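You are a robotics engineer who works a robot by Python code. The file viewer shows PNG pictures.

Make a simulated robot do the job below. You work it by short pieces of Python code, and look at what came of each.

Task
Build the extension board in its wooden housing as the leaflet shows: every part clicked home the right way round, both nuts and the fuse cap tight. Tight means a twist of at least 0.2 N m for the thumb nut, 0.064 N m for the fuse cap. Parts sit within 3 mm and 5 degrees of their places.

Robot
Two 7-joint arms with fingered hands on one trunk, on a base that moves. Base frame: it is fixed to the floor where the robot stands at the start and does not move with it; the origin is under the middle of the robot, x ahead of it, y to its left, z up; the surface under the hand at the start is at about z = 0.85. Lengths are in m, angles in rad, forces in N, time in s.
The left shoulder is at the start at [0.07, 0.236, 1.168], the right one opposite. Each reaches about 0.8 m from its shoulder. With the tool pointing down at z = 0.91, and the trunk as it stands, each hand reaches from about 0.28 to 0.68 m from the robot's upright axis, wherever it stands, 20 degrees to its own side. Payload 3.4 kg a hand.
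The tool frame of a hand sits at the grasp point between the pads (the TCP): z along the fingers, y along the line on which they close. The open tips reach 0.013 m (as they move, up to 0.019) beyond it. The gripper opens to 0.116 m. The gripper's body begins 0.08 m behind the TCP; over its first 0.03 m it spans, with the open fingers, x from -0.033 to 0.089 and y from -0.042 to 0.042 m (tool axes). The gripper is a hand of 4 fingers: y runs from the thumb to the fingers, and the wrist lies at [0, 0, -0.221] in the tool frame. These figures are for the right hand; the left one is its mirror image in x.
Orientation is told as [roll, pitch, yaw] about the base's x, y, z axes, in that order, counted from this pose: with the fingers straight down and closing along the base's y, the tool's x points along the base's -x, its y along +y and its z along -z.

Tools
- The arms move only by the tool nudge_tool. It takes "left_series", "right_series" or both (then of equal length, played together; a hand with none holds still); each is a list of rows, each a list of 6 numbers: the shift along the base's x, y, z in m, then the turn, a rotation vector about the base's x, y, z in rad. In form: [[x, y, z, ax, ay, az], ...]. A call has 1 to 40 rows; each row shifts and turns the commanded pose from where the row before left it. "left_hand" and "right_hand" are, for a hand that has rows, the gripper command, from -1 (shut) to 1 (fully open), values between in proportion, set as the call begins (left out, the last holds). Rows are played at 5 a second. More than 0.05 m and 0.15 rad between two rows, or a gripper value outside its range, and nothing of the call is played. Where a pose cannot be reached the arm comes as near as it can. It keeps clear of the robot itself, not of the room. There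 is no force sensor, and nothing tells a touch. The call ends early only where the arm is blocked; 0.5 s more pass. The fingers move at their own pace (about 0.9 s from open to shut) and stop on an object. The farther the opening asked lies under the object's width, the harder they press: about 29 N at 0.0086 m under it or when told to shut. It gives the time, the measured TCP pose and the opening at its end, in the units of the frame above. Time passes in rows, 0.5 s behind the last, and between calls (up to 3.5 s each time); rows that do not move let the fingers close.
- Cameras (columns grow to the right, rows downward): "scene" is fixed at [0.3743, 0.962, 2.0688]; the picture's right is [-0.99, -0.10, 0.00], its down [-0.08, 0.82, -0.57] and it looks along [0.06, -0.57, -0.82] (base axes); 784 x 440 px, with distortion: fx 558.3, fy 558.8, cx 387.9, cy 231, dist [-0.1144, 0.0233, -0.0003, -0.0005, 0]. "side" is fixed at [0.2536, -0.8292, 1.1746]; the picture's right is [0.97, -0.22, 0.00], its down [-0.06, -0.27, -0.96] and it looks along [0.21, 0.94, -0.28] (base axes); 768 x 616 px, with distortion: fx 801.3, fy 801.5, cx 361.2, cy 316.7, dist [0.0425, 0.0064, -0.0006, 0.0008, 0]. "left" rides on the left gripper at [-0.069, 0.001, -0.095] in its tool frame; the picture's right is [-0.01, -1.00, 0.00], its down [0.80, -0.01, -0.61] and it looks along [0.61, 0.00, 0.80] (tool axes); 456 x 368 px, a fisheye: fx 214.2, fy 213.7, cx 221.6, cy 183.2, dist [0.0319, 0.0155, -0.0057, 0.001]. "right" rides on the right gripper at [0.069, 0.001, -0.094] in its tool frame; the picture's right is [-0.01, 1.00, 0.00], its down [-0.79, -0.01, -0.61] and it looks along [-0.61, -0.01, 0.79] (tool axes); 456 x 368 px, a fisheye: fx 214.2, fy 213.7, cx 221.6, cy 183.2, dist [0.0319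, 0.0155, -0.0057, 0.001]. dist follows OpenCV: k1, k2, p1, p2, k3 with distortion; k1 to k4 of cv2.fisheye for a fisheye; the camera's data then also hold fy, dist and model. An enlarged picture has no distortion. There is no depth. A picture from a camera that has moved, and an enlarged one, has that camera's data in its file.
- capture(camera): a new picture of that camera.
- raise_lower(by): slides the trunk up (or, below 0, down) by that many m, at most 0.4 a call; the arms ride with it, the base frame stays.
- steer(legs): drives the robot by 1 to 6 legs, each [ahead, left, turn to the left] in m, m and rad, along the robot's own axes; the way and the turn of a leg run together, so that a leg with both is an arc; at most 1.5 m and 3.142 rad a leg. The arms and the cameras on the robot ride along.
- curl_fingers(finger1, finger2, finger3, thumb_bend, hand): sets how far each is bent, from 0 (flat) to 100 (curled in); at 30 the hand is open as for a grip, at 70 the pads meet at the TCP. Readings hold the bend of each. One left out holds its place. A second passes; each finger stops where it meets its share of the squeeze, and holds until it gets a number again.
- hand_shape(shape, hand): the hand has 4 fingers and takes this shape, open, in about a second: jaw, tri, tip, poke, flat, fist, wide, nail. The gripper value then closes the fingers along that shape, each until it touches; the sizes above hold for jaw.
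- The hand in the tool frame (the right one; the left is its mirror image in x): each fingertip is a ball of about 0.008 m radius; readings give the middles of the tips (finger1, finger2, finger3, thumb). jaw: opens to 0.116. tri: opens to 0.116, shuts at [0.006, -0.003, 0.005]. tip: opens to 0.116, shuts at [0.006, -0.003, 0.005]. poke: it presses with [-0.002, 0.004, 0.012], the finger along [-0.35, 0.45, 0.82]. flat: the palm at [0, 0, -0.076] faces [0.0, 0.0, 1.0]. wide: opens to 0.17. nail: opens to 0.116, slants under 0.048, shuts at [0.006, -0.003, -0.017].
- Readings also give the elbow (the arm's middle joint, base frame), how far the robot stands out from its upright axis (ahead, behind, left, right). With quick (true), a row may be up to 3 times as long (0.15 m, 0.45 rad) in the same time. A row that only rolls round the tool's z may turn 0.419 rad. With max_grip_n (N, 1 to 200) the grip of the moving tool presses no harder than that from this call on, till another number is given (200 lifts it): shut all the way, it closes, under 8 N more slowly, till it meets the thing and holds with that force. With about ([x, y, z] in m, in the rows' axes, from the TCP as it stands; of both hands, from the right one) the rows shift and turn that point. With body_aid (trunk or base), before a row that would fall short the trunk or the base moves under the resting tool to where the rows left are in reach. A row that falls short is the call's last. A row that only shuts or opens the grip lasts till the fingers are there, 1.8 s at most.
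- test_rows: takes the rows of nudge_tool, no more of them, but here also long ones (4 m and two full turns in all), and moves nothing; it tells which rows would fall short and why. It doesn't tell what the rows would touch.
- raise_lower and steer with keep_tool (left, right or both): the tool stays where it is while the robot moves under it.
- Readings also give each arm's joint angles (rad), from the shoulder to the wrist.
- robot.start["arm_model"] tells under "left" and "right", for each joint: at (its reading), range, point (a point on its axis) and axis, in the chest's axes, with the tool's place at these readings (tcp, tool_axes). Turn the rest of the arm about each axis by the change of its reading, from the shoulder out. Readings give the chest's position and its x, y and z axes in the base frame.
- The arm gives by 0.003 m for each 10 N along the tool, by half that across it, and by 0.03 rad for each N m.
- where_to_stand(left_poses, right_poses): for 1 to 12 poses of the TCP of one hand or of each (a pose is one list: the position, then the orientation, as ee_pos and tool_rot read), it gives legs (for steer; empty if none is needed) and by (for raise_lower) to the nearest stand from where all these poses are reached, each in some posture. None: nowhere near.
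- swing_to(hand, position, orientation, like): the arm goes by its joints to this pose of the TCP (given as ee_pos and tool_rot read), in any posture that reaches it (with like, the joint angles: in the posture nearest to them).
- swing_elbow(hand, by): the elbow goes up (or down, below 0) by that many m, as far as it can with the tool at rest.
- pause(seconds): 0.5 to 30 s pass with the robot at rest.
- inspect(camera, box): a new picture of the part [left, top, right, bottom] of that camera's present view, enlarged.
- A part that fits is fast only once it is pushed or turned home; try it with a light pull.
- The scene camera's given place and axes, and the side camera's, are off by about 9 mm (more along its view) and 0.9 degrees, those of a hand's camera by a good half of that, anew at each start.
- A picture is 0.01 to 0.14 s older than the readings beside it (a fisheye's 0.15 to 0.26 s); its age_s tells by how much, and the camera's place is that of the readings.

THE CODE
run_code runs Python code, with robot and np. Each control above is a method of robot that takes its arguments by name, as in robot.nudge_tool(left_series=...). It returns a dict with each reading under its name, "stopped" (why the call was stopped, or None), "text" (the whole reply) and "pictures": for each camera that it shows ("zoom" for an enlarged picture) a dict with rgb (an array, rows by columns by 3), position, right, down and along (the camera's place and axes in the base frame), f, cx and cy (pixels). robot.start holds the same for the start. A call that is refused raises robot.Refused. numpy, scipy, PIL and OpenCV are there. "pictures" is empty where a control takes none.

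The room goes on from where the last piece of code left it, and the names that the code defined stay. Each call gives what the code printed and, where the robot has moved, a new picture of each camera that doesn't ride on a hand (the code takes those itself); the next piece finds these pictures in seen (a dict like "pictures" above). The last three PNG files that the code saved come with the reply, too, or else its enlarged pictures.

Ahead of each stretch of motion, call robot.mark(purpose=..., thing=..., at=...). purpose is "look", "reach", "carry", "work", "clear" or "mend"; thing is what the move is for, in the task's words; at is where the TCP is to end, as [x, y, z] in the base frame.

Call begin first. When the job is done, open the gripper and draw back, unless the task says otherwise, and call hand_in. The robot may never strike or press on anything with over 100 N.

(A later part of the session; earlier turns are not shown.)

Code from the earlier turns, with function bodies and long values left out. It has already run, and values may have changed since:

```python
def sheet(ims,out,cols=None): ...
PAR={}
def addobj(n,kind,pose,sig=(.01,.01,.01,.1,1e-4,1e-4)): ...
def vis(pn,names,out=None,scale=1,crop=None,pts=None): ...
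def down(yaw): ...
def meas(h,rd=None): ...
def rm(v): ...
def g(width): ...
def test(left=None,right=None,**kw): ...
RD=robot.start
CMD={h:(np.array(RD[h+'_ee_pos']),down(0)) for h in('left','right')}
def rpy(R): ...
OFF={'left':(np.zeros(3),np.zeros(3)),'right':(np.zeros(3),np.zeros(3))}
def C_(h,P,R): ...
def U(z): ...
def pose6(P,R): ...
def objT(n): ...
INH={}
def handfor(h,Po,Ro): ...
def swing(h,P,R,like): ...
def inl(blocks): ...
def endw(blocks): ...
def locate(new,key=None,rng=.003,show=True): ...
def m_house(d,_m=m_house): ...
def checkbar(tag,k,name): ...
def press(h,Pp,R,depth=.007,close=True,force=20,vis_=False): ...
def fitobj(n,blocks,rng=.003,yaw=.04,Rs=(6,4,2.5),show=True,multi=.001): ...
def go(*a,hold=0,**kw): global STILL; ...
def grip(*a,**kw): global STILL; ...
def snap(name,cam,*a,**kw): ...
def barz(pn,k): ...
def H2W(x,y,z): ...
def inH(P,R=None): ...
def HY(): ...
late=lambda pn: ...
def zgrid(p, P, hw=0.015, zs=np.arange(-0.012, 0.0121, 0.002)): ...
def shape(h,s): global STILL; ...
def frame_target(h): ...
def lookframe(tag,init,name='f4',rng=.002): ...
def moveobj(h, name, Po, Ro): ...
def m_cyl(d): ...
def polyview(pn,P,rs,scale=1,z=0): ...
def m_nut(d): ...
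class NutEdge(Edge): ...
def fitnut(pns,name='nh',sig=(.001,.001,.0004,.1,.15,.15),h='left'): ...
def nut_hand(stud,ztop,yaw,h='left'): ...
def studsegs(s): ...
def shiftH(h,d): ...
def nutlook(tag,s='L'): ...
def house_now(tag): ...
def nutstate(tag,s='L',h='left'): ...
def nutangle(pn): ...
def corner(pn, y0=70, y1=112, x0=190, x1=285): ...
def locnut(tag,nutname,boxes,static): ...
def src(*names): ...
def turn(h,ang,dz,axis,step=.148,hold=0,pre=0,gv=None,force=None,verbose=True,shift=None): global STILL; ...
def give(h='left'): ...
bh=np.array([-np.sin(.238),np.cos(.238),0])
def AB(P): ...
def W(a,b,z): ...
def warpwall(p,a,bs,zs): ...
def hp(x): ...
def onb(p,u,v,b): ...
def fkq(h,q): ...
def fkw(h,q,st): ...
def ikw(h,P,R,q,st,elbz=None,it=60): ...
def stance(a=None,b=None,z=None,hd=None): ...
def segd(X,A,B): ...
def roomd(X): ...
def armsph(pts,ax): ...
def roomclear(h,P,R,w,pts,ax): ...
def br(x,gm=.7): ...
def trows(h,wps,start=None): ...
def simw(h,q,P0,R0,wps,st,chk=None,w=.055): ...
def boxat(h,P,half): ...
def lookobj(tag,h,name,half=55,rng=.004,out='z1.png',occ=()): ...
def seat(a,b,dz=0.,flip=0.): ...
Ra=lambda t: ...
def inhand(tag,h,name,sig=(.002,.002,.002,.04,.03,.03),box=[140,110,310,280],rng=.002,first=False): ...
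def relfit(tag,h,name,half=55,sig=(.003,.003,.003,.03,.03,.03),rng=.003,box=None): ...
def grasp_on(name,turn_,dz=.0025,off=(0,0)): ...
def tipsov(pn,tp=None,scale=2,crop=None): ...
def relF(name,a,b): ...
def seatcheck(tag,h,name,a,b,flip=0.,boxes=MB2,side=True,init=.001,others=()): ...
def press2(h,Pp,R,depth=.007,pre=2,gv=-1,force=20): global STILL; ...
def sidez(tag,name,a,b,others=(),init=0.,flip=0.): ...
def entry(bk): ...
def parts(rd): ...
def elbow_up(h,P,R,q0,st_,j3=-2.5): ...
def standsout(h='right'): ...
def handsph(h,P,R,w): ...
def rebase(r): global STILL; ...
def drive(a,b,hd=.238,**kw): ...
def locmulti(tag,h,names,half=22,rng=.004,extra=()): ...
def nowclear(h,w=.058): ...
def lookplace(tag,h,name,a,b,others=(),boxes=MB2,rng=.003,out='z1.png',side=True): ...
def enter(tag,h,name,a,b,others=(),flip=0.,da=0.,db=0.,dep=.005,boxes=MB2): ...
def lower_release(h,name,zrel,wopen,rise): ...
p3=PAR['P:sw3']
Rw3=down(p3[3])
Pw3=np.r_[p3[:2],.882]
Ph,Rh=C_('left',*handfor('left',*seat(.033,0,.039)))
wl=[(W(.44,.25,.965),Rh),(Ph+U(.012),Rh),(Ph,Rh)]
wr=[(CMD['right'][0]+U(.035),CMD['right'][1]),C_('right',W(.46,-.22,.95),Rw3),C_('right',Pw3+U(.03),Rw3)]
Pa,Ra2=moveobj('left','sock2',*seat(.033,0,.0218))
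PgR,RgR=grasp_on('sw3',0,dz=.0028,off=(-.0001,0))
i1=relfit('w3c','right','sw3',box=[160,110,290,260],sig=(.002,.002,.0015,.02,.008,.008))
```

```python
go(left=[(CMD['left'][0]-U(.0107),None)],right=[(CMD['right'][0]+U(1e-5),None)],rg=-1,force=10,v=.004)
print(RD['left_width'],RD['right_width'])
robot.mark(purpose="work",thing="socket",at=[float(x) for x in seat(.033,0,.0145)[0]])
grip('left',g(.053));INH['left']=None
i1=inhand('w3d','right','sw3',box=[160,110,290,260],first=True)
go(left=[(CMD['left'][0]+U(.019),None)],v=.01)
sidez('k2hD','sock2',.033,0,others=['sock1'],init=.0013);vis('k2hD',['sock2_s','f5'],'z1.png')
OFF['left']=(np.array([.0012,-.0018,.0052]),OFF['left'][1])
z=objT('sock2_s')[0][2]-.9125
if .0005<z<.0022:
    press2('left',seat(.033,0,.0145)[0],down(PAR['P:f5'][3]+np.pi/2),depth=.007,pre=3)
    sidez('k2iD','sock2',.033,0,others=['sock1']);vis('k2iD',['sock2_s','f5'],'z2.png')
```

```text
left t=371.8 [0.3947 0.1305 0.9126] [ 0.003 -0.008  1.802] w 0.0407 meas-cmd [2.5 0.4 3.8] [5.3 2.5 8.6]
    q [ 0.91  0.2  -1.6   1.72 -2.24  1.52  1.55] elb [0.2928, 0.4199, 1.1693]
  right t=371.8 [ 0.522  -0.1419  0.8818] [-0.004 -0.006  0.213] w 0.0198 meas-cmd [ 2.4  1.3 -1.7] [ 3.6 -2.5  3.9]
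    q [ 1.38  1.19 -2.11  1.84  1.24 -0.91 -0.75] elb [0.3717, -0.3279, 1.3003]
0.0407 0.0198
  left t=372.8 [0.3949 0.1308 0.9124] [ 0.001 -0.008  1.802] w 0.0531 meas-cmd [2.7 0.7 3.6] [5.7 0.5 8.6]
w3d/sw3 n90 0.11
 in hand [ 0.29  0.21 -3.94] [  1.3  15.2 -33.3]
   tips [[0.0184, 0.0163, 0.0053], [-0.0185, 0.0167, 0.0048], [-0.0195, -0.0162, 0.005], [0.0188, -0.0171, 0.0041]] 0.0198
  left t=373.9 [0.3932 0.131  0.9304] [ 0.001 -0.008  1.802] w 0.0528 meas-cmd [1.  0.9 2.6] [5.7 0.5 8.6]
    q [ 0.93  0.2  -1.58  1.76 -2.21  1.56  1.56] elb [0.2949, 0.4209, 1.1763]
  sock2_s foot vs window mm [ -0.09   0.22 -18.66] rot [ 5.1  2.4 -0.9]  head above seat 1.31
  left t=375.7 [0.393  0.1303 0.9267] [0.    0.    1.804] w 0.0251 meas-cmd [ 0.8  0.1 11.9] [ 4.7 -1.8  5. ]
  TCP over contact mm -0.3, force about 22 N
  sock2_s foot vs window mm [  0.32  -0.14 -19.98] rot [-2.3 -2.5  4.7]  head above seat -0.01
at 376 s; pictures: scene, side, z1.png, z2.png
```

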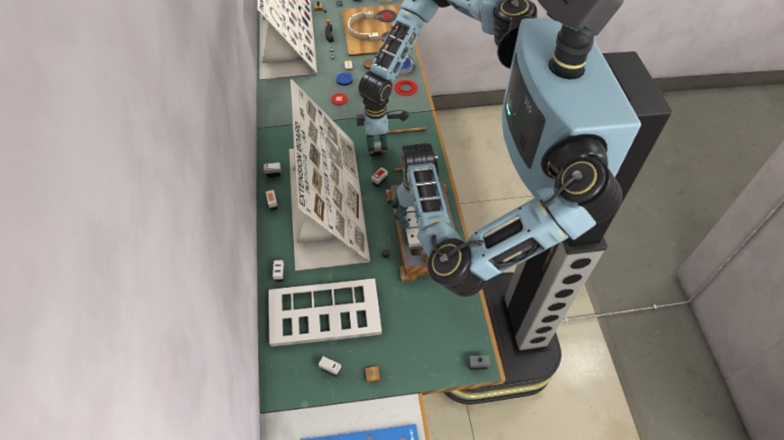

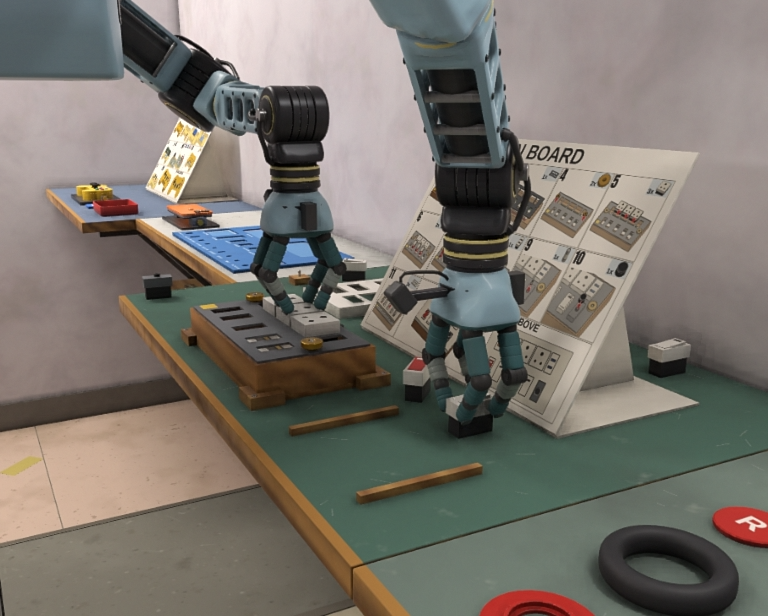

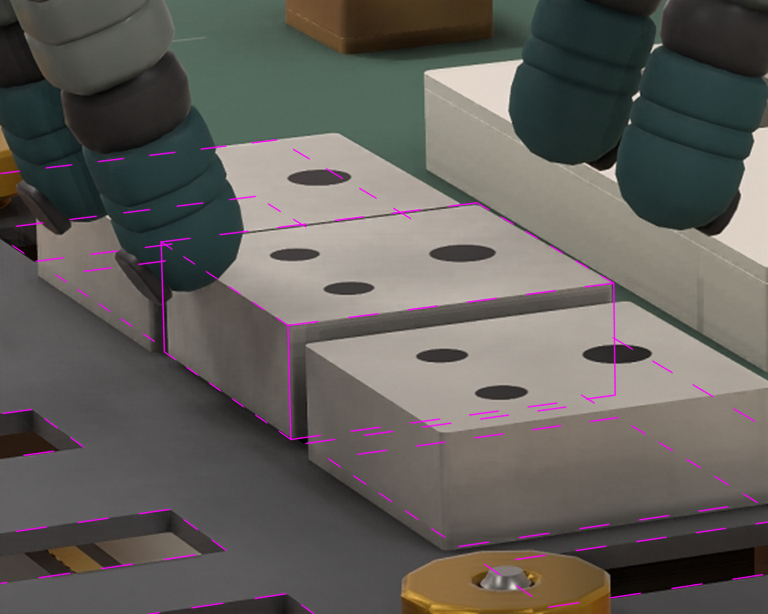

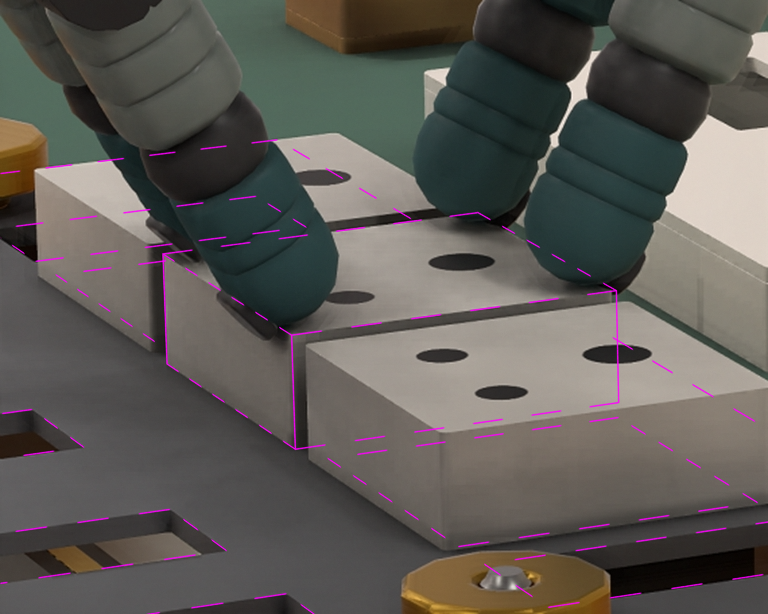

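```python
addobj('sock2','sock',pose6(*seat(.033,0)),(.0003,.0003,.0002,.005,.001,.001));SOCKS=['sock1','sock2','sock3']
i1=inhand('w3e','right','sw3',box=[160,110,290,260])
p2=PAR['P:sw2'];Rw2=down(p2[3]);Pw2=np.r_[p2[:2],.882]
OFF['left']=(np.array([.0012,-.001,.0045]),OFF['left'][1]);OFF['right']=(np.array([.0025,-.0005,-.0015]),np.zeros(3))
Ph,Rh=C_('right',*handfor('right',*seat(-.033,-.05,.027)))
wl=[(CMD['left'][0]+U(.04),CMD['left'][1]),C_('left',W(.62,.34,.95),down(2.6)),C_('left',Pw2+U(.03),Rw2)]
wr=[(CMD['right'][0]+U(.05),CMD['right'][1]),(W(.40,-.16,.96),Rh),(Ph+U(.022),Rh),(Ph,Rh)]
test(left=wl,right=wr,blend=.02,v=.033)
q,e,pts,cl,_=simw('left',np.array(RD['left_joint angles']),*CMD['left'],wl,stance(),chk=True,w=.036);print(q.round(2),e,cl)
assert e<.001 and min(cl['hand'])>10
robot.mark(purpose="carry",thing="white switch",at=[float(x) for x in Ph])
go(left=wl,right=wr,lg=g(.036),hold=2,blend=.02,v=.033)
print(RD['right_width'])
MB3=[[160,110,290,260],[180,85,270,175],[150,10,300,150],[60,60,200,260],[250,60,390,260]]
lookplace('w3f','right','sw3',-.033,-.05,SOCKS,boxes=MB3)
ns=lookobj('w2a','left','sw2',half=45,out='z2.png')
```

```text
w3e/sw3 n93 0.13
 in hand [ 0.37 -0.18 -3.86] [-14.2   3.8 -37.9]
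   tips [[0.0191, 0.0147, 0.0052], [-0.0194, 0.0166, 0.0046], [-0.0195, -0.0162, 0.005], [0.0189, -0.0184, 0.0042]] 0.0191
17 rows: every row is in reach
left fingertips at the last pose, as now bent (base frame): [[0.527, 0.516, 0.908], [0.562, 0.5, 0.907], [0.575, 0.541, 0.906], [0.54, 0.553, 0.906]]
right fingertips at the last pose, as now bent (base frame): [[0.32, 0.076, 0.932], [0.357, 0.086, 0.933], [0.363, 0.053, 0.932], [0.326, 0.044, 0.933]]
[ 1.02  0.6  -1.24  0.92 -1.92  1.3   1.28] 5.801615183493229e-06 {'upper': array([374, 321, 381]), 'fore': array([159, 183, 224]), 'wrist': array([126, 150, 195]), 'hand': array([115,  61, 165])}
  left t=380.4 [0.5517 0.5267 0.9113] [ 0.002 -0.002  2.809] w 0.0363 meas-cmd [2.2 0.1 3.8] [3.4 0.7 7.3]
    q [ 1.02  0.63 -1.25  0.99 -1.93  1.32  1.33] elb [0.2551, 0.5285, 1.2171]
  right t=380.4 [0.3427 0.0657 0.9355] [-0.016 -0.006  0.204] w 0.0191 meas-cmd [ 3.8  0.8 -1.6] [-1.6 -2.   3.4]
    q [ 1.28  0.62 -2.02  2.3   0.96 -1.32  0.28] elb [0.4491, -0.2005, 1.2533]
0.0191
 fit [0.6  0.6  0.47 0.39 0.27 0.11 0.26 0.42 0.36]
 true right [0.3422 0.0637 0.936 ] [-0.0154  0.0007  0.2021] true-cmd [ 3.29 -1.2  -1.14] [-2.4  4.7  1.5]
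w3fa/sw3 n93 0.17; w3fb/sw3 n97 0.31
 in hand [ 0.12 -0.25 -3.53] [-15.6   3.5 -38.5]
  sw3 in housing frame mm [-32.93 -50.    45.02] rot mrad [0.2 4.7 2.5] +- [0.05 0.02 0.1  1.68 1.79 1.08]
  sw3 foot vs window mm [ 0.7  -0.95  7.06] rot [0.2 4.7 2.1]  head above seat 27.03
 fit [0.19] [-1.7 -0.8  1.2 -5.  -1.8  1.2]
 true left [0.5522 0.5254 0.9112] [0.0036 0.0048 2.807 ] true-cmd [ 2.7  -1.15  3.7 ] [-0.3 -5.1  5.3]
 obj in tool [-1.59  0.25 26.7 ] yaw diff -0.005
at 380 s; pictures: scene, side, z1.png, z2.png
```

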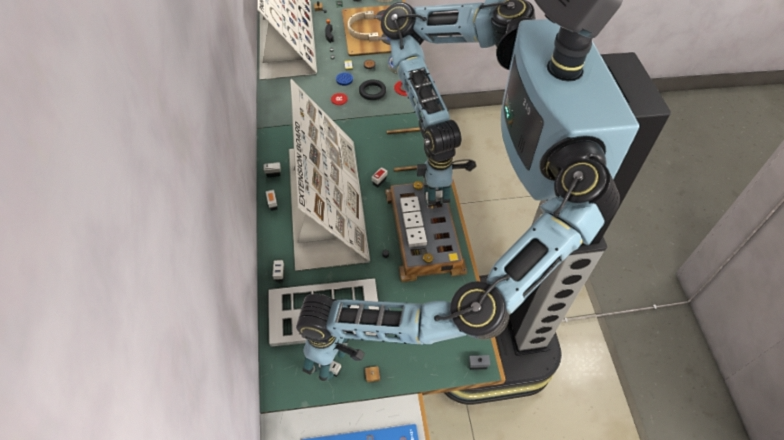

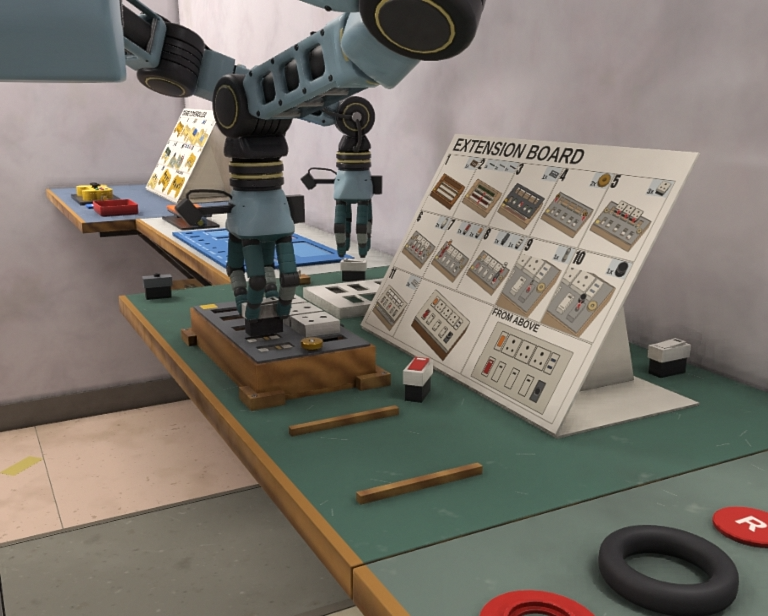

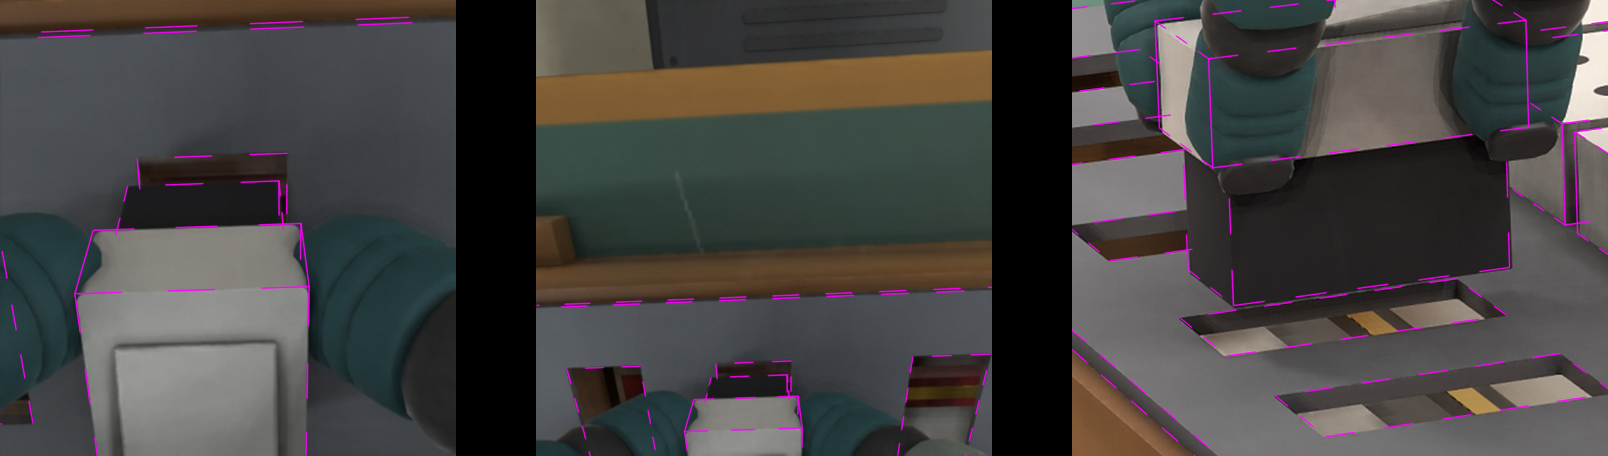

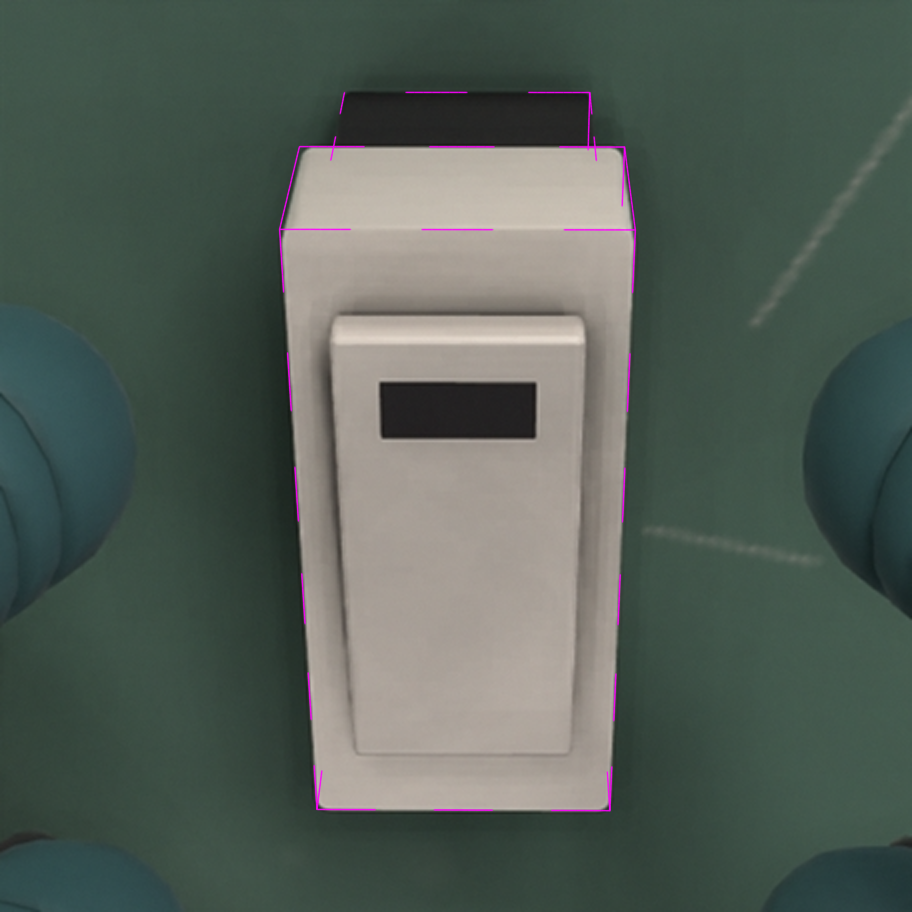

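```python
Pa,Ra2=moveobj('right','sw3',*seat(-.033,-.05,.022))
PgL,RgL=grasp_on('sw2',0,dz=.0025,off=(-.0002,0))
go(right=[(Pa,Ra2)],left=[C_('left',PgL+U(.02),RgL),C_('left',PgL,RgL)],v=.008,hold=2,blend=.003)
lookplace('w3g','right','sw3',-.033,-.05,SOCKS,boxes=MB3)
i1=relfit('w2b','left','sw2',box=[160,110,290,260],sig=(.002,.002,.0015,.02,.008,.008))
```

```text
left t=382.1 [0.5502 0.5265 0.8823] [ 0.005 -0.002  2.817] w 0.0363 meas-cmd [ 2.  -0.2  4. ] [-4.4 -1.6 10.3]
    q [ 0.99  0.58 -1.25  0.88 -1.94  1.25  1.3 ] elb [0.2623, 0.5137, 1.2108]
  right t=382.1 [0.3414 0.0648 0.9325] [-0.016 -0.006  0.204] w 0.0191 meas-cmd [ 3.5 -0.8  0.4] [-2.6  2.6  5.5]
    q [ 1.28  0.61 -2.04  2.28  0.95 -1.3   0.29] elb [0.4516, -0.1931, 1.2576]
 fit [0.48 0.77 0.32 0.34 0.33 0.14 0.38 0.1  0.3  0.33]
 true right [0.3411 0.0645 0.9317] [-0.0161  0.001   0.2024] true-cmd [ 3.21 -1.19 -0.44] [-4.1  9.5  3.9]
w3ga/sw3 n94 0.19; w3gb/sw3 n99 0.26
 in hand [ 0.11 -0.21 -3.5 ] [-14.4   4.5 -38.9]
  sw3 in housing frame mm [-33.84 -48.97  40.65] rot mrad [-1.7  6.1  3.2] +- [0.05 0.02 0.1  1.67 1.75 1.01]
  sw3 foot vs window mm [-0.26  0.03  2.69] rot [-1.7  6.1  2.8]  head above seat 22.66
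w2b/sw2 n88 0.12
 true left [0.5504 0.5274 0.8827] [ 0.0037 -0.0022  2.8161] true-cmd [2.23 0.69 4.37] [-3.1 -1.9  9.4]
 obj in tool [-0.88 -0.43 -1.7 ] [-4.  -3.8 -4.3]
at 382 s; pictures: scene, side, z1.png
```

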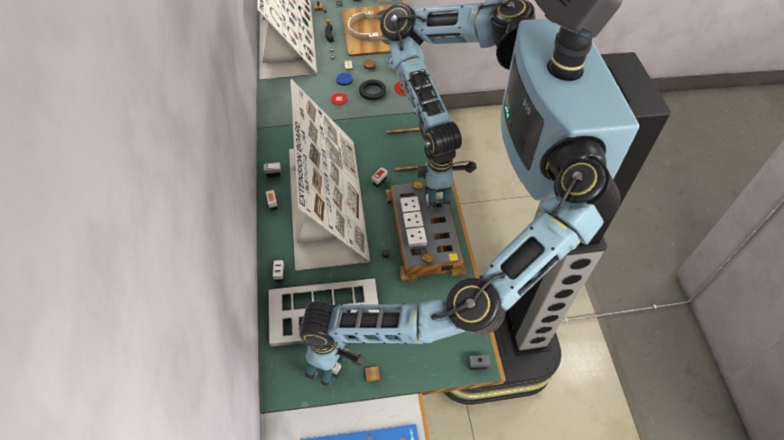

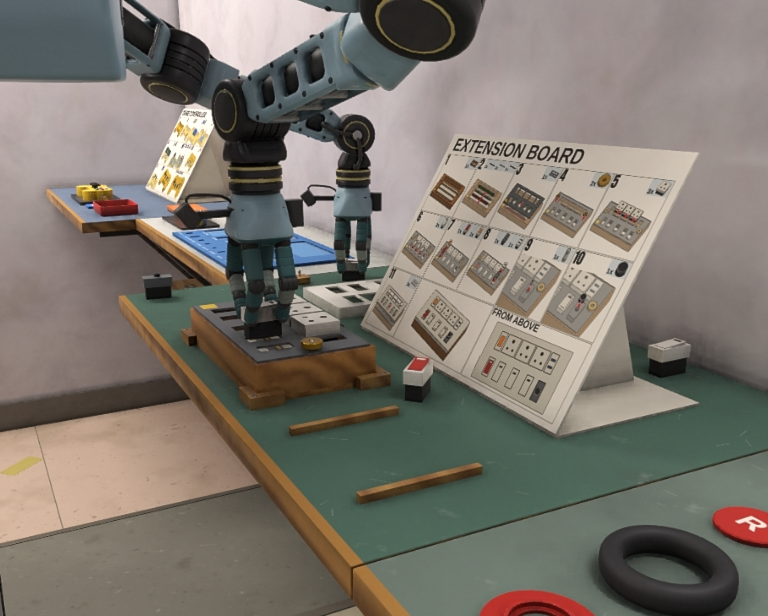

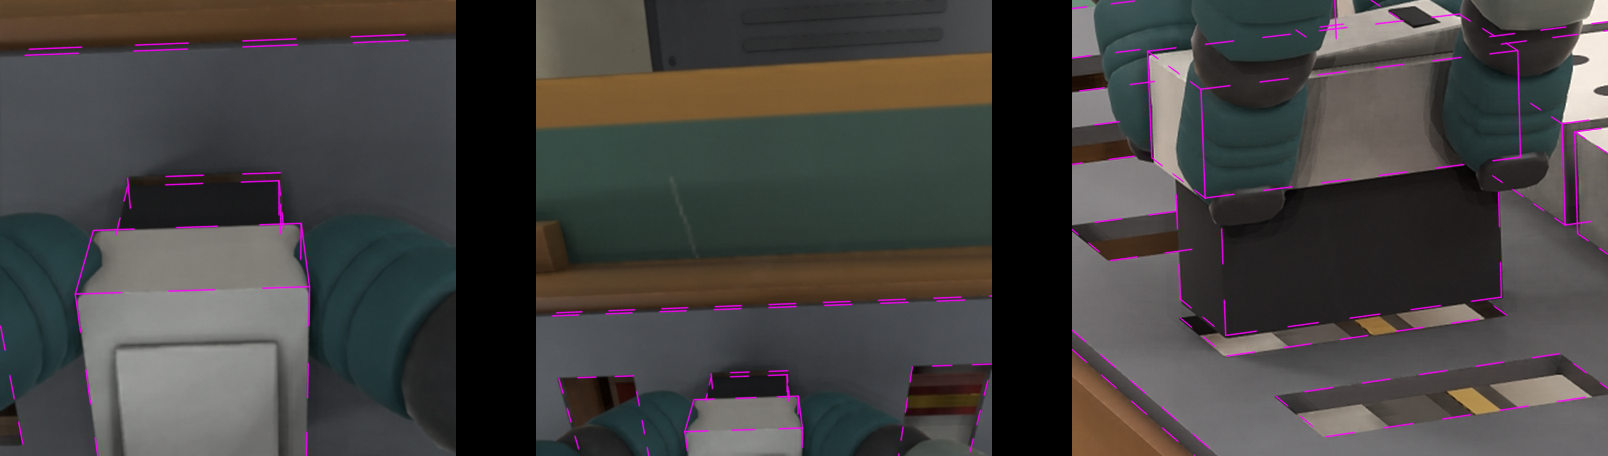

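```python
Pa,Ra2=moveobj('right','sw3',*seat(-.033,-.05,.0215))
PgL,RgL=grasp_on('sw2',0,dz=.003,off=(-.0002,0))
go(right=[(Pa,Ra2),(Pa-U(.005),Ra2)],left=[C_('left',PgL,RgL)],v=.002,hold=2,blend=.0005)
d,e=lookplace('w3h','right','sw3',-.033,-.05,SOCKS,boxes=MB3)
i1=relfit('w2c','left','sw2',box=[160,110,290,260],sig=(.002,.002,.0015,.02,.008,.008))
```

```text
left t=383.8 [0.5488 0.5268 0.8809] [-0.003 -0.007  2.816] w 0.0363 meas-cmd [ 1.1 -0.5  3.9] [-0.2 -1.8 13.6]
    q [ 0.99  0.58 -1.26  0.88 -1.94  1.25  1.3 ] elb [0.2637, 0.5135, 1.2107]
  right t=383.8 [0.3415 0.0651 0.9256] [-0.008 -0.013  0.197] w 0.0191 meas-cmd [ 3.5 -0.5 -0.3] [3.6 2.9 1.4]
    q [ 1.26  0.61 -2.05  2.27  0.92 -1.29  0.3 ] elb [0.4495, -0.1953, 1.2503]
 fit [0.41 0.67 0.25 0.29 0.21 0.07 0.35 0.18 0.28 0.38]
 true right [0.3412 0.0647 0.9252] [-0.0094 -0.0055  0.1948] true-cmd [ 3.19 -0.91 -0.77] [ 0.8 10.  -0.8]
w3ha/sw3 n90 0.26; w3hb/sw3 n95 0.27
 in hand [ 0.12 -0.2  -3.58] [ -9.5   1.8 -39.5]
  sw3 in housing frame mm [-33.76 -48.78  34.23] rot mrad [-0.1 -3.3 -3.7] +- [0.05 0.02 0.1  1.69 1.92 1.2 ]
  sw3 foot vs window mm [ 0.15  0.27 -3.73] rot [-0.1 -3.3 -4.2]  head above seat 16.24
w2c/sw2 n88 0.11
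 true left [0.5509 0.5288 0.8812] [-0.0036 -0.0058  2.8177] true-cmd [3.28 1.53 4.23] [-0.1 -3.1 15.4]
 obj in tool [-0.24 -0.27 -3.42] [ 3.4  0.5 -3.4]
at 384 s; pictures: scene, side, z1.png
```

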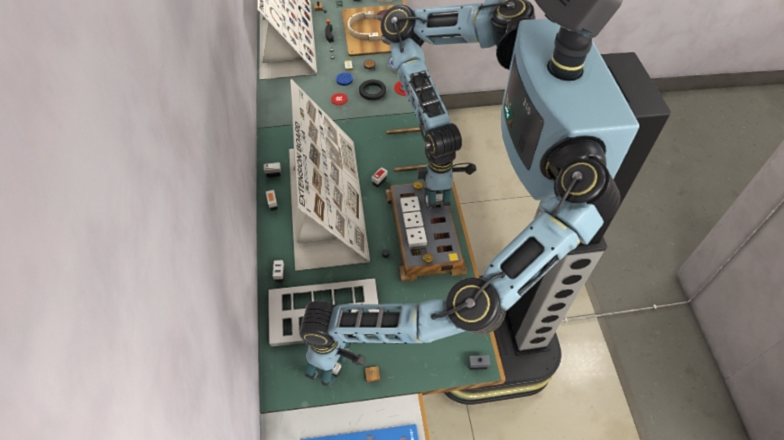

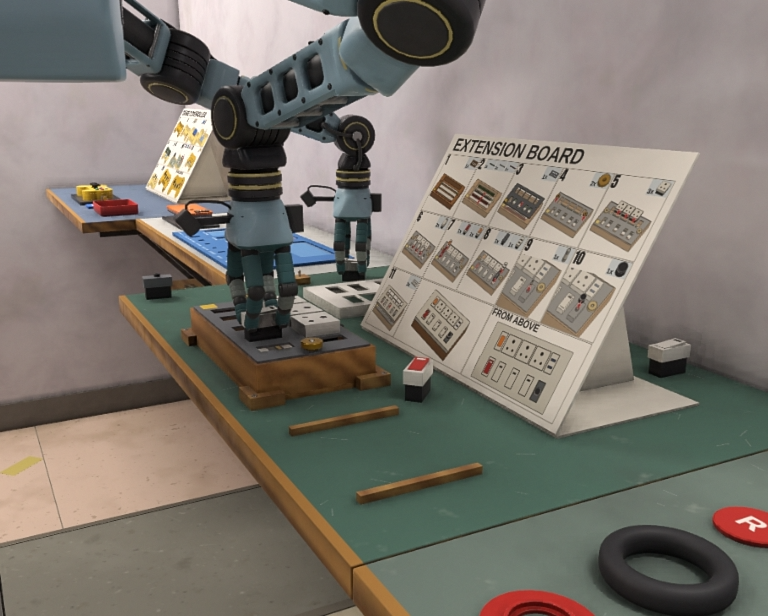

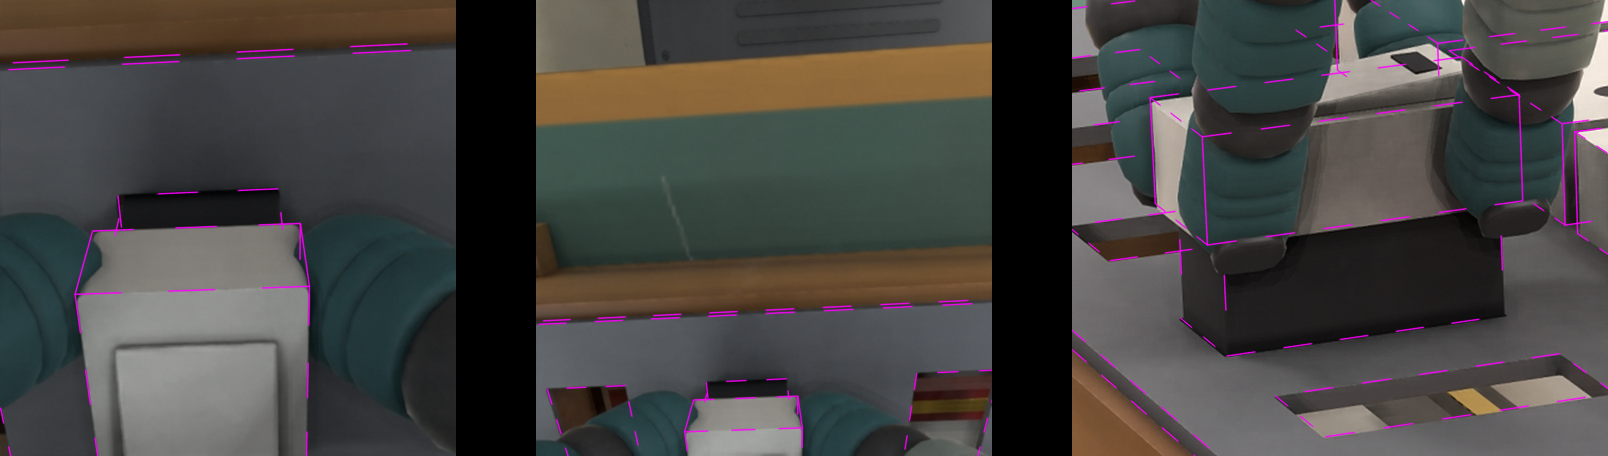

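```python
z0=objT('sw3')[0][2]-.9125
go(right=[(CMD['right'][0]-U(z0-.0055),None)],left=[(CMD['left'][0]+U(1e-5),None)],lg=-1,force=10,v=.004)
robot.mark(purpose="work",thing="white switch",at=[float(x) for x in seat(-.033,-.05,.0145)[0]])
grip('right',g(.030));INH['right']=None
i1=inhand('w2d','left','sw2',box=[160,110,290,260],first=True)
go(right=[(CMD['right'][0]+U(.023),None)],v=.012)
sidez('w3iD','sw3',-.033,-.05,init=.0013);vis('w3iD',['sw3_s','f5'],'z1.png')
z=objT('sw3_s')[0][2]-.9125
if .0005<z<.0022:
    press2('right',seat(-.033+.002,-.05,.0145)[0],down(PAR['P:f5'][3]),depth=.007,pre=3)
    sidez('w3jD','sw3',-.033,-.05);vis('w3jD',['sw3_s','f5'],'z2.png')
```

```text
left t=385.4 [0.5488 0.5268 0.8808] [-0.003 -0.007  2.816] w 0.0188 meas-cmd [ 1.1 -0.5  3.8] [-0.2 -1.8 13.6]
    q [ 0.99  0.58 -1.26  0.88 -1.94  1.25  1.3 ] elb [0.2654, 0.5126, 1.2091]
  right t=385.4 [0.3409 0.0652 0.9146] [-0.008 -0.013  0.197] w 0.019 meas-cmd [ 2.9 -0.4 -0.6] [3.6 2.9 1.4]
    q [ 1.24  0.6  -2.06  2.25  0.9  -1.27  0.3 ] elb [0.4484, -0.1939, 1.2484]
  right t=386.6 [0.3407 0.0654 0.9147] [-0.008 -0.013  0.197] w 0.0303 meas-cmd [ 2.7 -0.2 -0.5] [3.6 2.9 1.4]
w2d/sw2 n81 0.13
 in hand [-0.11 -0.1  -4.34] [ 7.6 -9.2 -6. ]
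   tips [[-0.019, 0.017, 0.005], [0.019, 0.0171, 0.0039], [0.0198, -0.0155, 0.0039], [-0.0177, -0.0159, 0.0037]] 0.0189
  right t=387.8 [0.3397 0.0659 0.9365] [-0.008 -0.013  0.197] w 0.0302 meas-cmd [ 1.7  0.3 -1.7] [3.6 2.9 1.4]
    q [ 1.28  0.62 -2.02  2.3   0.94 -1.31  0.3 ] elb [0.4528, -0.1988, 1.2583]
  sw3_s foot vs window mm [  0.04   0.14 -18.72] rot [ 1.8 -2.7 -3.7]  head above seat 1.25
  right t=389.9 [0.3418 0.0668 0.9287] [ 0.003 -0.021  0.238] w 0.0001 meas-cmd [2.  1.2 7.9] [ 8.7 -9.7 -1.2]
  TCP over contact mm 1.7, force about 29 N
  sw3_s foot vs window mm [ -0.31   0.15 -19.91] rot [3.5 5.7 1.4]  head above seat 0.06
at 390 s; pictures: scene, side, z1.png, z2.png
```

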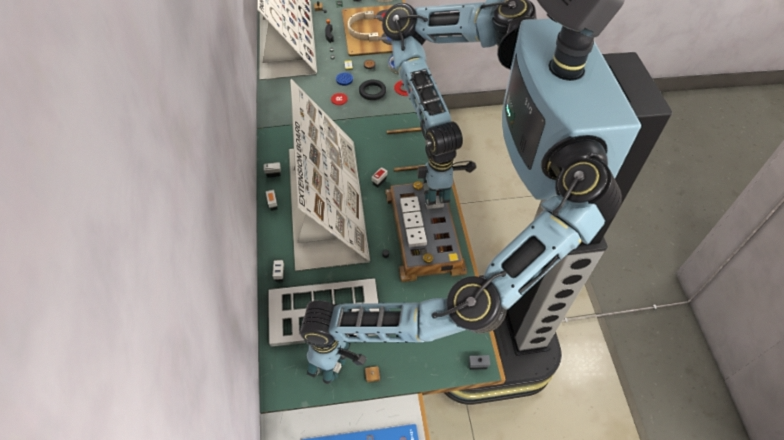

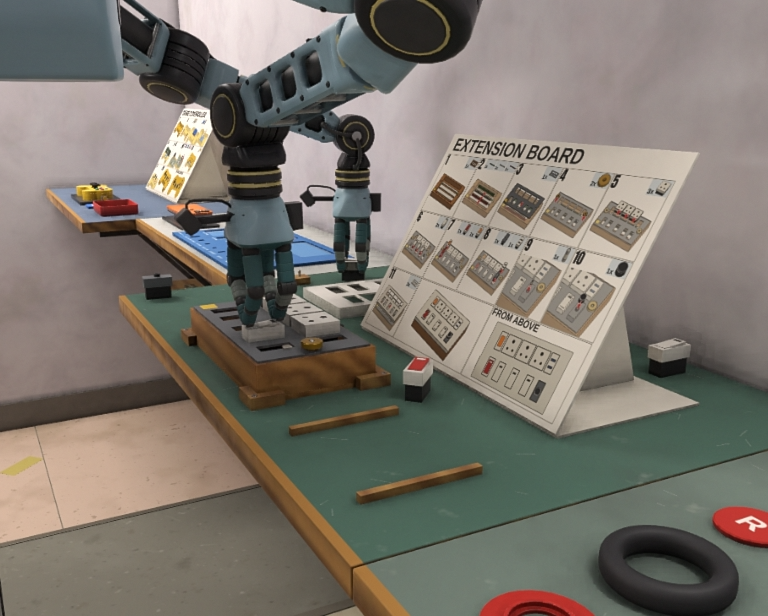

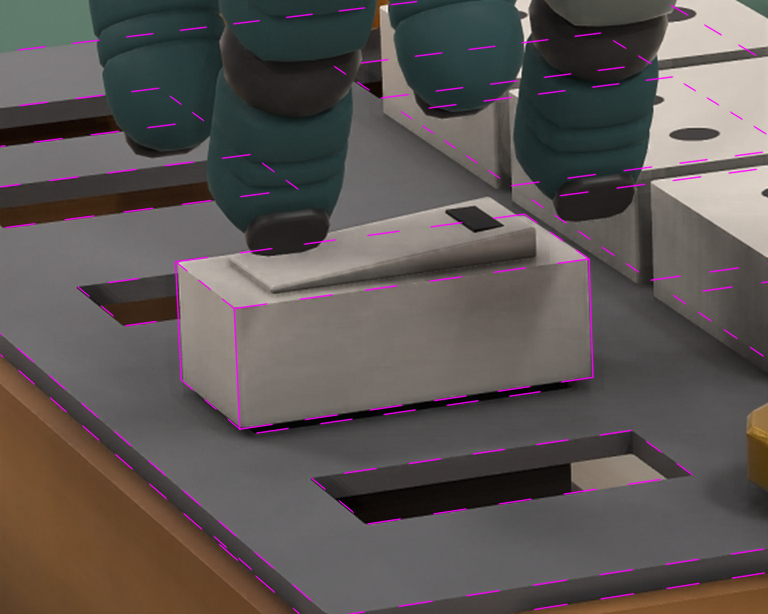

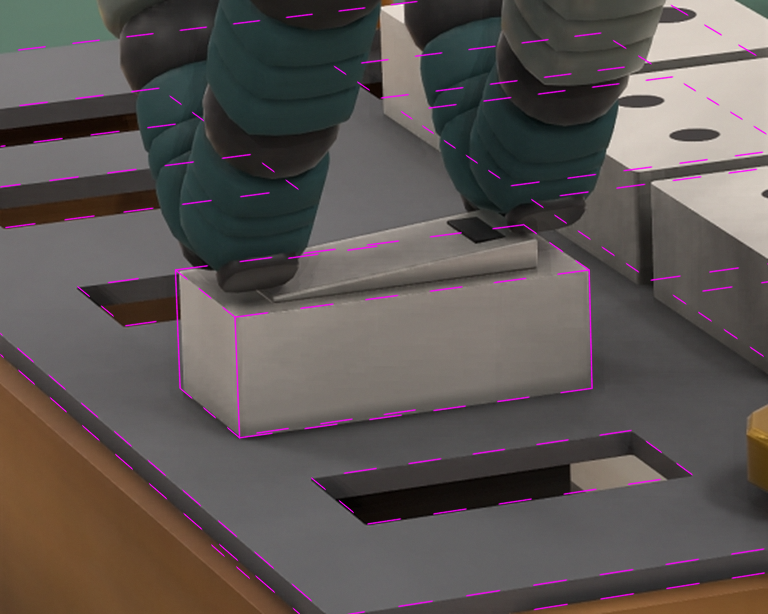

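```python
addobj('sw3','mod',pose6(*seat(-.033,-.05)),(.0003,.0003,.0002,.005,.001,.001))
p1=PAR['P:sw1'];Rw1=down(p1[3]);Pw1=np.r_[p1[:2],.882];stP=stance()
Ppre=W(.55,-.40,.97)
q0,e,pts,cl,_=simw('right',np.array(RD['right_joint angles']),*CMD['right'],[(CMD['right'][0]+U(.04),Rw1),(W(.44,-.3,.97),Rw1),(Ppre,Rw1)],stP,chk=True,w=.036);print(q0.round(2),e,AB(pts[3]),cl)
for b in(.075,.02,-.04):
  for j3 in(None,-2.3):
    stF=stance(.275,b,None,.238);P0=Ppre+W(.178,0,0);q=ikw('right',P0,Rw1,q0,stF)[0]
    if j3: q=elbow_up('right',P0,Rw1,q,stF,j3)[0]
    q,e,pts,cl,_=simw('right',q,P0,Rw1,[(W(.768,-.35,.945),Rw1),(W(.773,-.25,.92),Rw1),(Pw1+U(.028),Rw1),(Pw1,Rw1)],stF,chk=True,w=.036);print(b,j3,q.round(2),round(e,4),AB(pts[3]).round(3),{k:v.tolist() for k,v in cl.items() if k!='upper'})
```

```text
[ 1.57  1.25 -2.03  1.42  1.64 -1.11 -1.42] 2.2862254089066176e-06 [ 0.2761 -0.4138  1.3245] {'upper': array([374, 276, 288]), 'fore': array([267, 170, 223]), 'wrist': array([238, 137, 193]), 'hand': array([243,  51, 145])}
0.075 None [ 1.37  0.75 -2.05  1.29  1.6  -0.94 -1.02] 0.0 [ 0.553 -0.331  1.282] {'fore': [35, 3, 67], 'wrist': [6, 41, 82], 'hand': [17, 20, 8]}
0.075 -2.3 [ 1.49  0.69 -2.27  1.29  1.75 -0.84 -1.03] 0.0 [ 0.565 -0.32   1.302] {'fore': [34, 9, 72], 'wrist': [6, 41, 82], 'hand': [17, 20, 8]}
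0.02 None [ 1.37  0.65 -2.04  1.31  1.55 -0.96 -0.87] 0.0 [ 0.568 -0.364  1.278] {'fore': [33, 4, 70], 'wrist': [5, 40, 81], 'hand': [17, 20, 8]}
0.02 -2.3 [ 1.48  0.59 -2.24  1.31  1.7  -0.86 -0.88] 0.0 [ 0.58  -0.352  1.299] {'fore': [32, 10, 74], 'wrist': [5, 40, 81], 'hand': [17, 20, 8]}
-0.04 None [ 1.35  0.52 -2.02  1.29  1.52 -0.99 -0.75] 0.0 [ 0.584 -0.392  1.272] {'fore': [31, 6, 72], 'wrist': [4, 40, 80], 'hand': [17, 20, 8]}
-0.04 -2.3 [ 1.46  0.46 -2.21  1.29  1.67 -0.89 -0.75] 0.0 [ 0.594 -0.38   1.293] {'fore': [30, 12, 75], 'wrist': [4, 40, 80], 'hand': [17, 20, 8]}
at 390 s; pictures: none, as the robot has not moved
```

```python
qpre=elbow_up('right',Ppre,Rw1,q0,stP,-2.52)[0];print(qpre.round(2),AB(fkw('right',qpre,stP)[2][3]))
for a,b in[(.275,.075),(.288,.075),(.288,.03),(.288,0)]:
    stF=stance(a,b,None,.238);P0=Ppre+W(a-.097,b-.077,0);q=ikw('right',P0,Rw1,qpre,stF)[0]
    q,e,pts,cl,_=simw('right',q,P0,Rw1,[(W(.768,-.35,.945),Rw1),(W(.773,-.25,.92),Rw1),(Pw1+U(.028),Rw1),(Pw1,Rw1)],stF,chk=True,w=.036);print(a,b,q.round(2),round(e,4),AB(pts[3]).round(3),{k:v.tolist() for k,v in cl.items() if k!='upper'})
    q2=q.copy();q2,_,p2,ax2=elbow_up('right',Pw1,Rw1,q,stF,-2.35);print('    if it drifts to -2.35:',roomclear('right',Pw1,Rw1,.036,p2,ax2)['fore'])
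qa=ikw('right',CMD['right'][0]+U(.045),CMD['right'][1],np.array(RD['right_joint angles']),stP)[0]
for u in np.linspace(0,1,7): p,r,pts,ax=fkw('right',qa+(qpre-qa)*u,stP);print(AB(p).round(3),rpy(r).round(2),AB(pts[3]).round(2),roomclear('right',p,r,.036,pts,ax)['hand'])
```

```text
[ 1.9   1.14 -2.52  1.42  1.84 -0.97 -1.45] [ 0.2945 -0.4044  1.3577]
0.275 0.075 [ 1.58  0.62 -2.44  1.29  1.9  -0.76 -1.06] 0.0 [ 0.576 -0.308  1.318] {'fore': [32, 13, 75], 'wrist': [6, 41, 83], 'hand': [17, 20, 8]}
    if it drifts to -2.35: [33, 11, 73]
0.288 0.075 [ 1.6   0.65 -2.46  1.36  1.85 -0.74 -1.01] 0.0 [ 0.584 -0.315  1.323] {'fore': [31, 15, 76], 'wrist': [6, 41, 82], 'hand': [17, 21, 8]}
    if it drifts to -2.35: [32, 12, 74]
0.288 0.03 [ 1.6   0.57 -2.44  1.38  1.81 -0.74 -0.88] 0.0 [ 0.597 -0.339  1.322] {'fore': [30, 17, 78], 'wrist': [5, 40, 81], 'hand': [17, 20, 8]}
    if it drifts to -2.35: [31, 15, 76]
0.288 0 [ 1.59  0.5  -2.43  1.38  1.8  -0.75 -0.8 ] 0.0 [ 0.605 -0.353  1.321] {'fore': [29, 18, 79], 'wrist': [5, 40, 80], 'hand': [17, 20, 8]}
    if it drifts to -2.35: [29, 16, 78]
[ 0.346 -0.016  0.966] [-0.   -0.01  0.24] [ 0.39 -0.3   1.27] [448, 194, 279]
[ 0.39  -0.073  0.944] [-0.1   0.05  0.28] [ 0.38 -0.32  1.29] [394, 144, 229]
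[ 0.432 -0.133  0.933] [-0.15  0.12  0.28] [ 0.37 -0.34  1.31] [342, 102, 178]
[ 0.47  -0.195  0.932] [-0.14  0.15  0.28] [ 0.36 -0.36  1.33] [297, 69, 135]
[ 0.503 -0.26   0.939] [-0.1   0.15  0.27] [ 0.34 -0.38  1.34] [264, 44, 104]
[ 0.531 -0.328  0.952] [-0.04  0.1   0.25] [ 0.32 -0.39  1.35] [246, 26, 106]
[ 0.55 -0.4   0.97] [0.   0.   0.25] [ 0.29 -0.4   1.36] [243, 51, 145]
at 390 s; pictures: none, as the robot has not moved
```

```python
Ppre=W(.55,-.365,.985);qpre=elbow_up('right',Ppre,Rw1,qpre,stP,-2.54)[0]
robot.mark(purpose="clear",thing="white switch",at=[float(x) for x in Ppre])
go(right=[(CMD['right'][0]+U(.06),None)],left=[(CMD['left'][0]+U(.04),None)],rg=g(.036),v=.02)
i1=inhand('w2e','left','sw2',box=[160,110,290,260])
swing('right',Ppre,Rw1,qpre)
OFF['left']=(np.array([.0012,-.0015,.0048]),np.array([0,0,.008]))
Ph,Rh=C_('left',*handfor('left',*seat(-.033,.05,.027)))
wl=[(W(.52,.30,.96),down(1.6)),(Ph+U(.025)+bh*.03,Rh),(Ph+U(.015),Rh),(Ph,Rh)]
q,e,pts,cl,_=simw('left',np.array(RD['left_joint angles']),*CMD['left'],wl,stance(),chk=True,w=.036);print(q.round(2),e,cl)
assert e<.001 and min(cl['hand'])>10
robot.mark(purpose="carry",thing="white switch",at=[float(x) for x in Ph])
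go(left=wl,hold=2,blend=.02)
print(RD['left_width'])
lookplace('w2f','left','sw2',-.033,.05,SOCKS+['sw3'],boxes=MB3)
```

```text
left t=391.4 [0.5489 0.5275 0.9216] [-0.001 -0.01   2.807] w 0.0188 meas-cmd [1.2 0.2 4.6] [-1.1  1.7  4.6]
    q [ 1.03  0.65 -1.25  1.03 -1.93  1.35  1.35] elb [0.2539, 0.5308, 1.2237]
  right t=391.4 [0.3427 0.0649 0.9809] [ 0.005 -0.011  0.238] w 0.0359 meas-cmd [ 2.9 -0.7  0.1] [ 8.3  0.5 -1.2]
    q [ 1.38  0.66 -1.96  2.4   1.06 -1.36  0.26] elb [0.4546, -0.2064, 1.2808]
w2e/sw2 n81 0.13
 in hand [-0.14 -0.29 -4.32] [ 2.2 -6.6 -4.2]
   tips [[-0.019, 0.017, 0.005], [0.0194, 0.0161, 0.0045], [0.0198, -0.0155, 0.0039], [-0.0177, -0.0159, 0.0037]] 0.0188
  right t=394.1 [ 0.6206 -0.2264  0.9846] [0.001 0.003 0.244] w 0.0361 meas-cmd [ 0.1 -1.4 -0.4] [ 0.2  3.2 -1.4]
    q [ 1.9   1.2  -2.4   1.56  1.71 -1.05 -1.31] elb [0.3727, -0.3322, 1.3534]
[ 0.96  0.38 -1.73  2.08 -2.25  1.53  0.18] 2.9125586318984528e-06 {'upper': array([376, 352, 416]), 'fore': array([166, 247, 293]), 'wrist': array([132, 215, 270]), 'hand': array([121, 132, 227])}
  left t=399.7 [0.3172 0.1616 0.9328] [0.005 0.009 0.238] w 0.0177 meas-cmd [ 1.2 -1.5  2.4] [ 2.2  2.9 11.7]
    q [ 0.97  0.37 -1.73  2.08 -2.24  1.54  0.2 ] elb [0.2837, 0.4672, 1.1867]
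0.0177
 fit [0.59 0.82 0.38 0.31 0.32 0.05 0.37 0.22 0.13 0.07 0.13 0.06 0.18]
 true left [0.3173 0.1607 0.9344] [0.0064 0.0092 0.238 ] true-cmd [ 1.28 -2.42  4.06] [ 3.4  3.5 11.8]
w2fa/sw2 n76 0.28; w2fb/sw2 n76 0.44
 in hand [-0.14 -0.82 -4.12] [-8.2  0.4 -4.3]
  sw2 in housing frame mm [-33.96  49.49  44.06] rot mrad [14.6  9.6  4.3] +- [0.06 0.03 0.12 1.98 2.   1.1 ]
  sw2 foot vs window mm [-0.46 -0.94  6.1 ] rot [14.6  9.6  3.9]  head above seat 26.06
at 400 s; pictures: scene, side, z1.png
```

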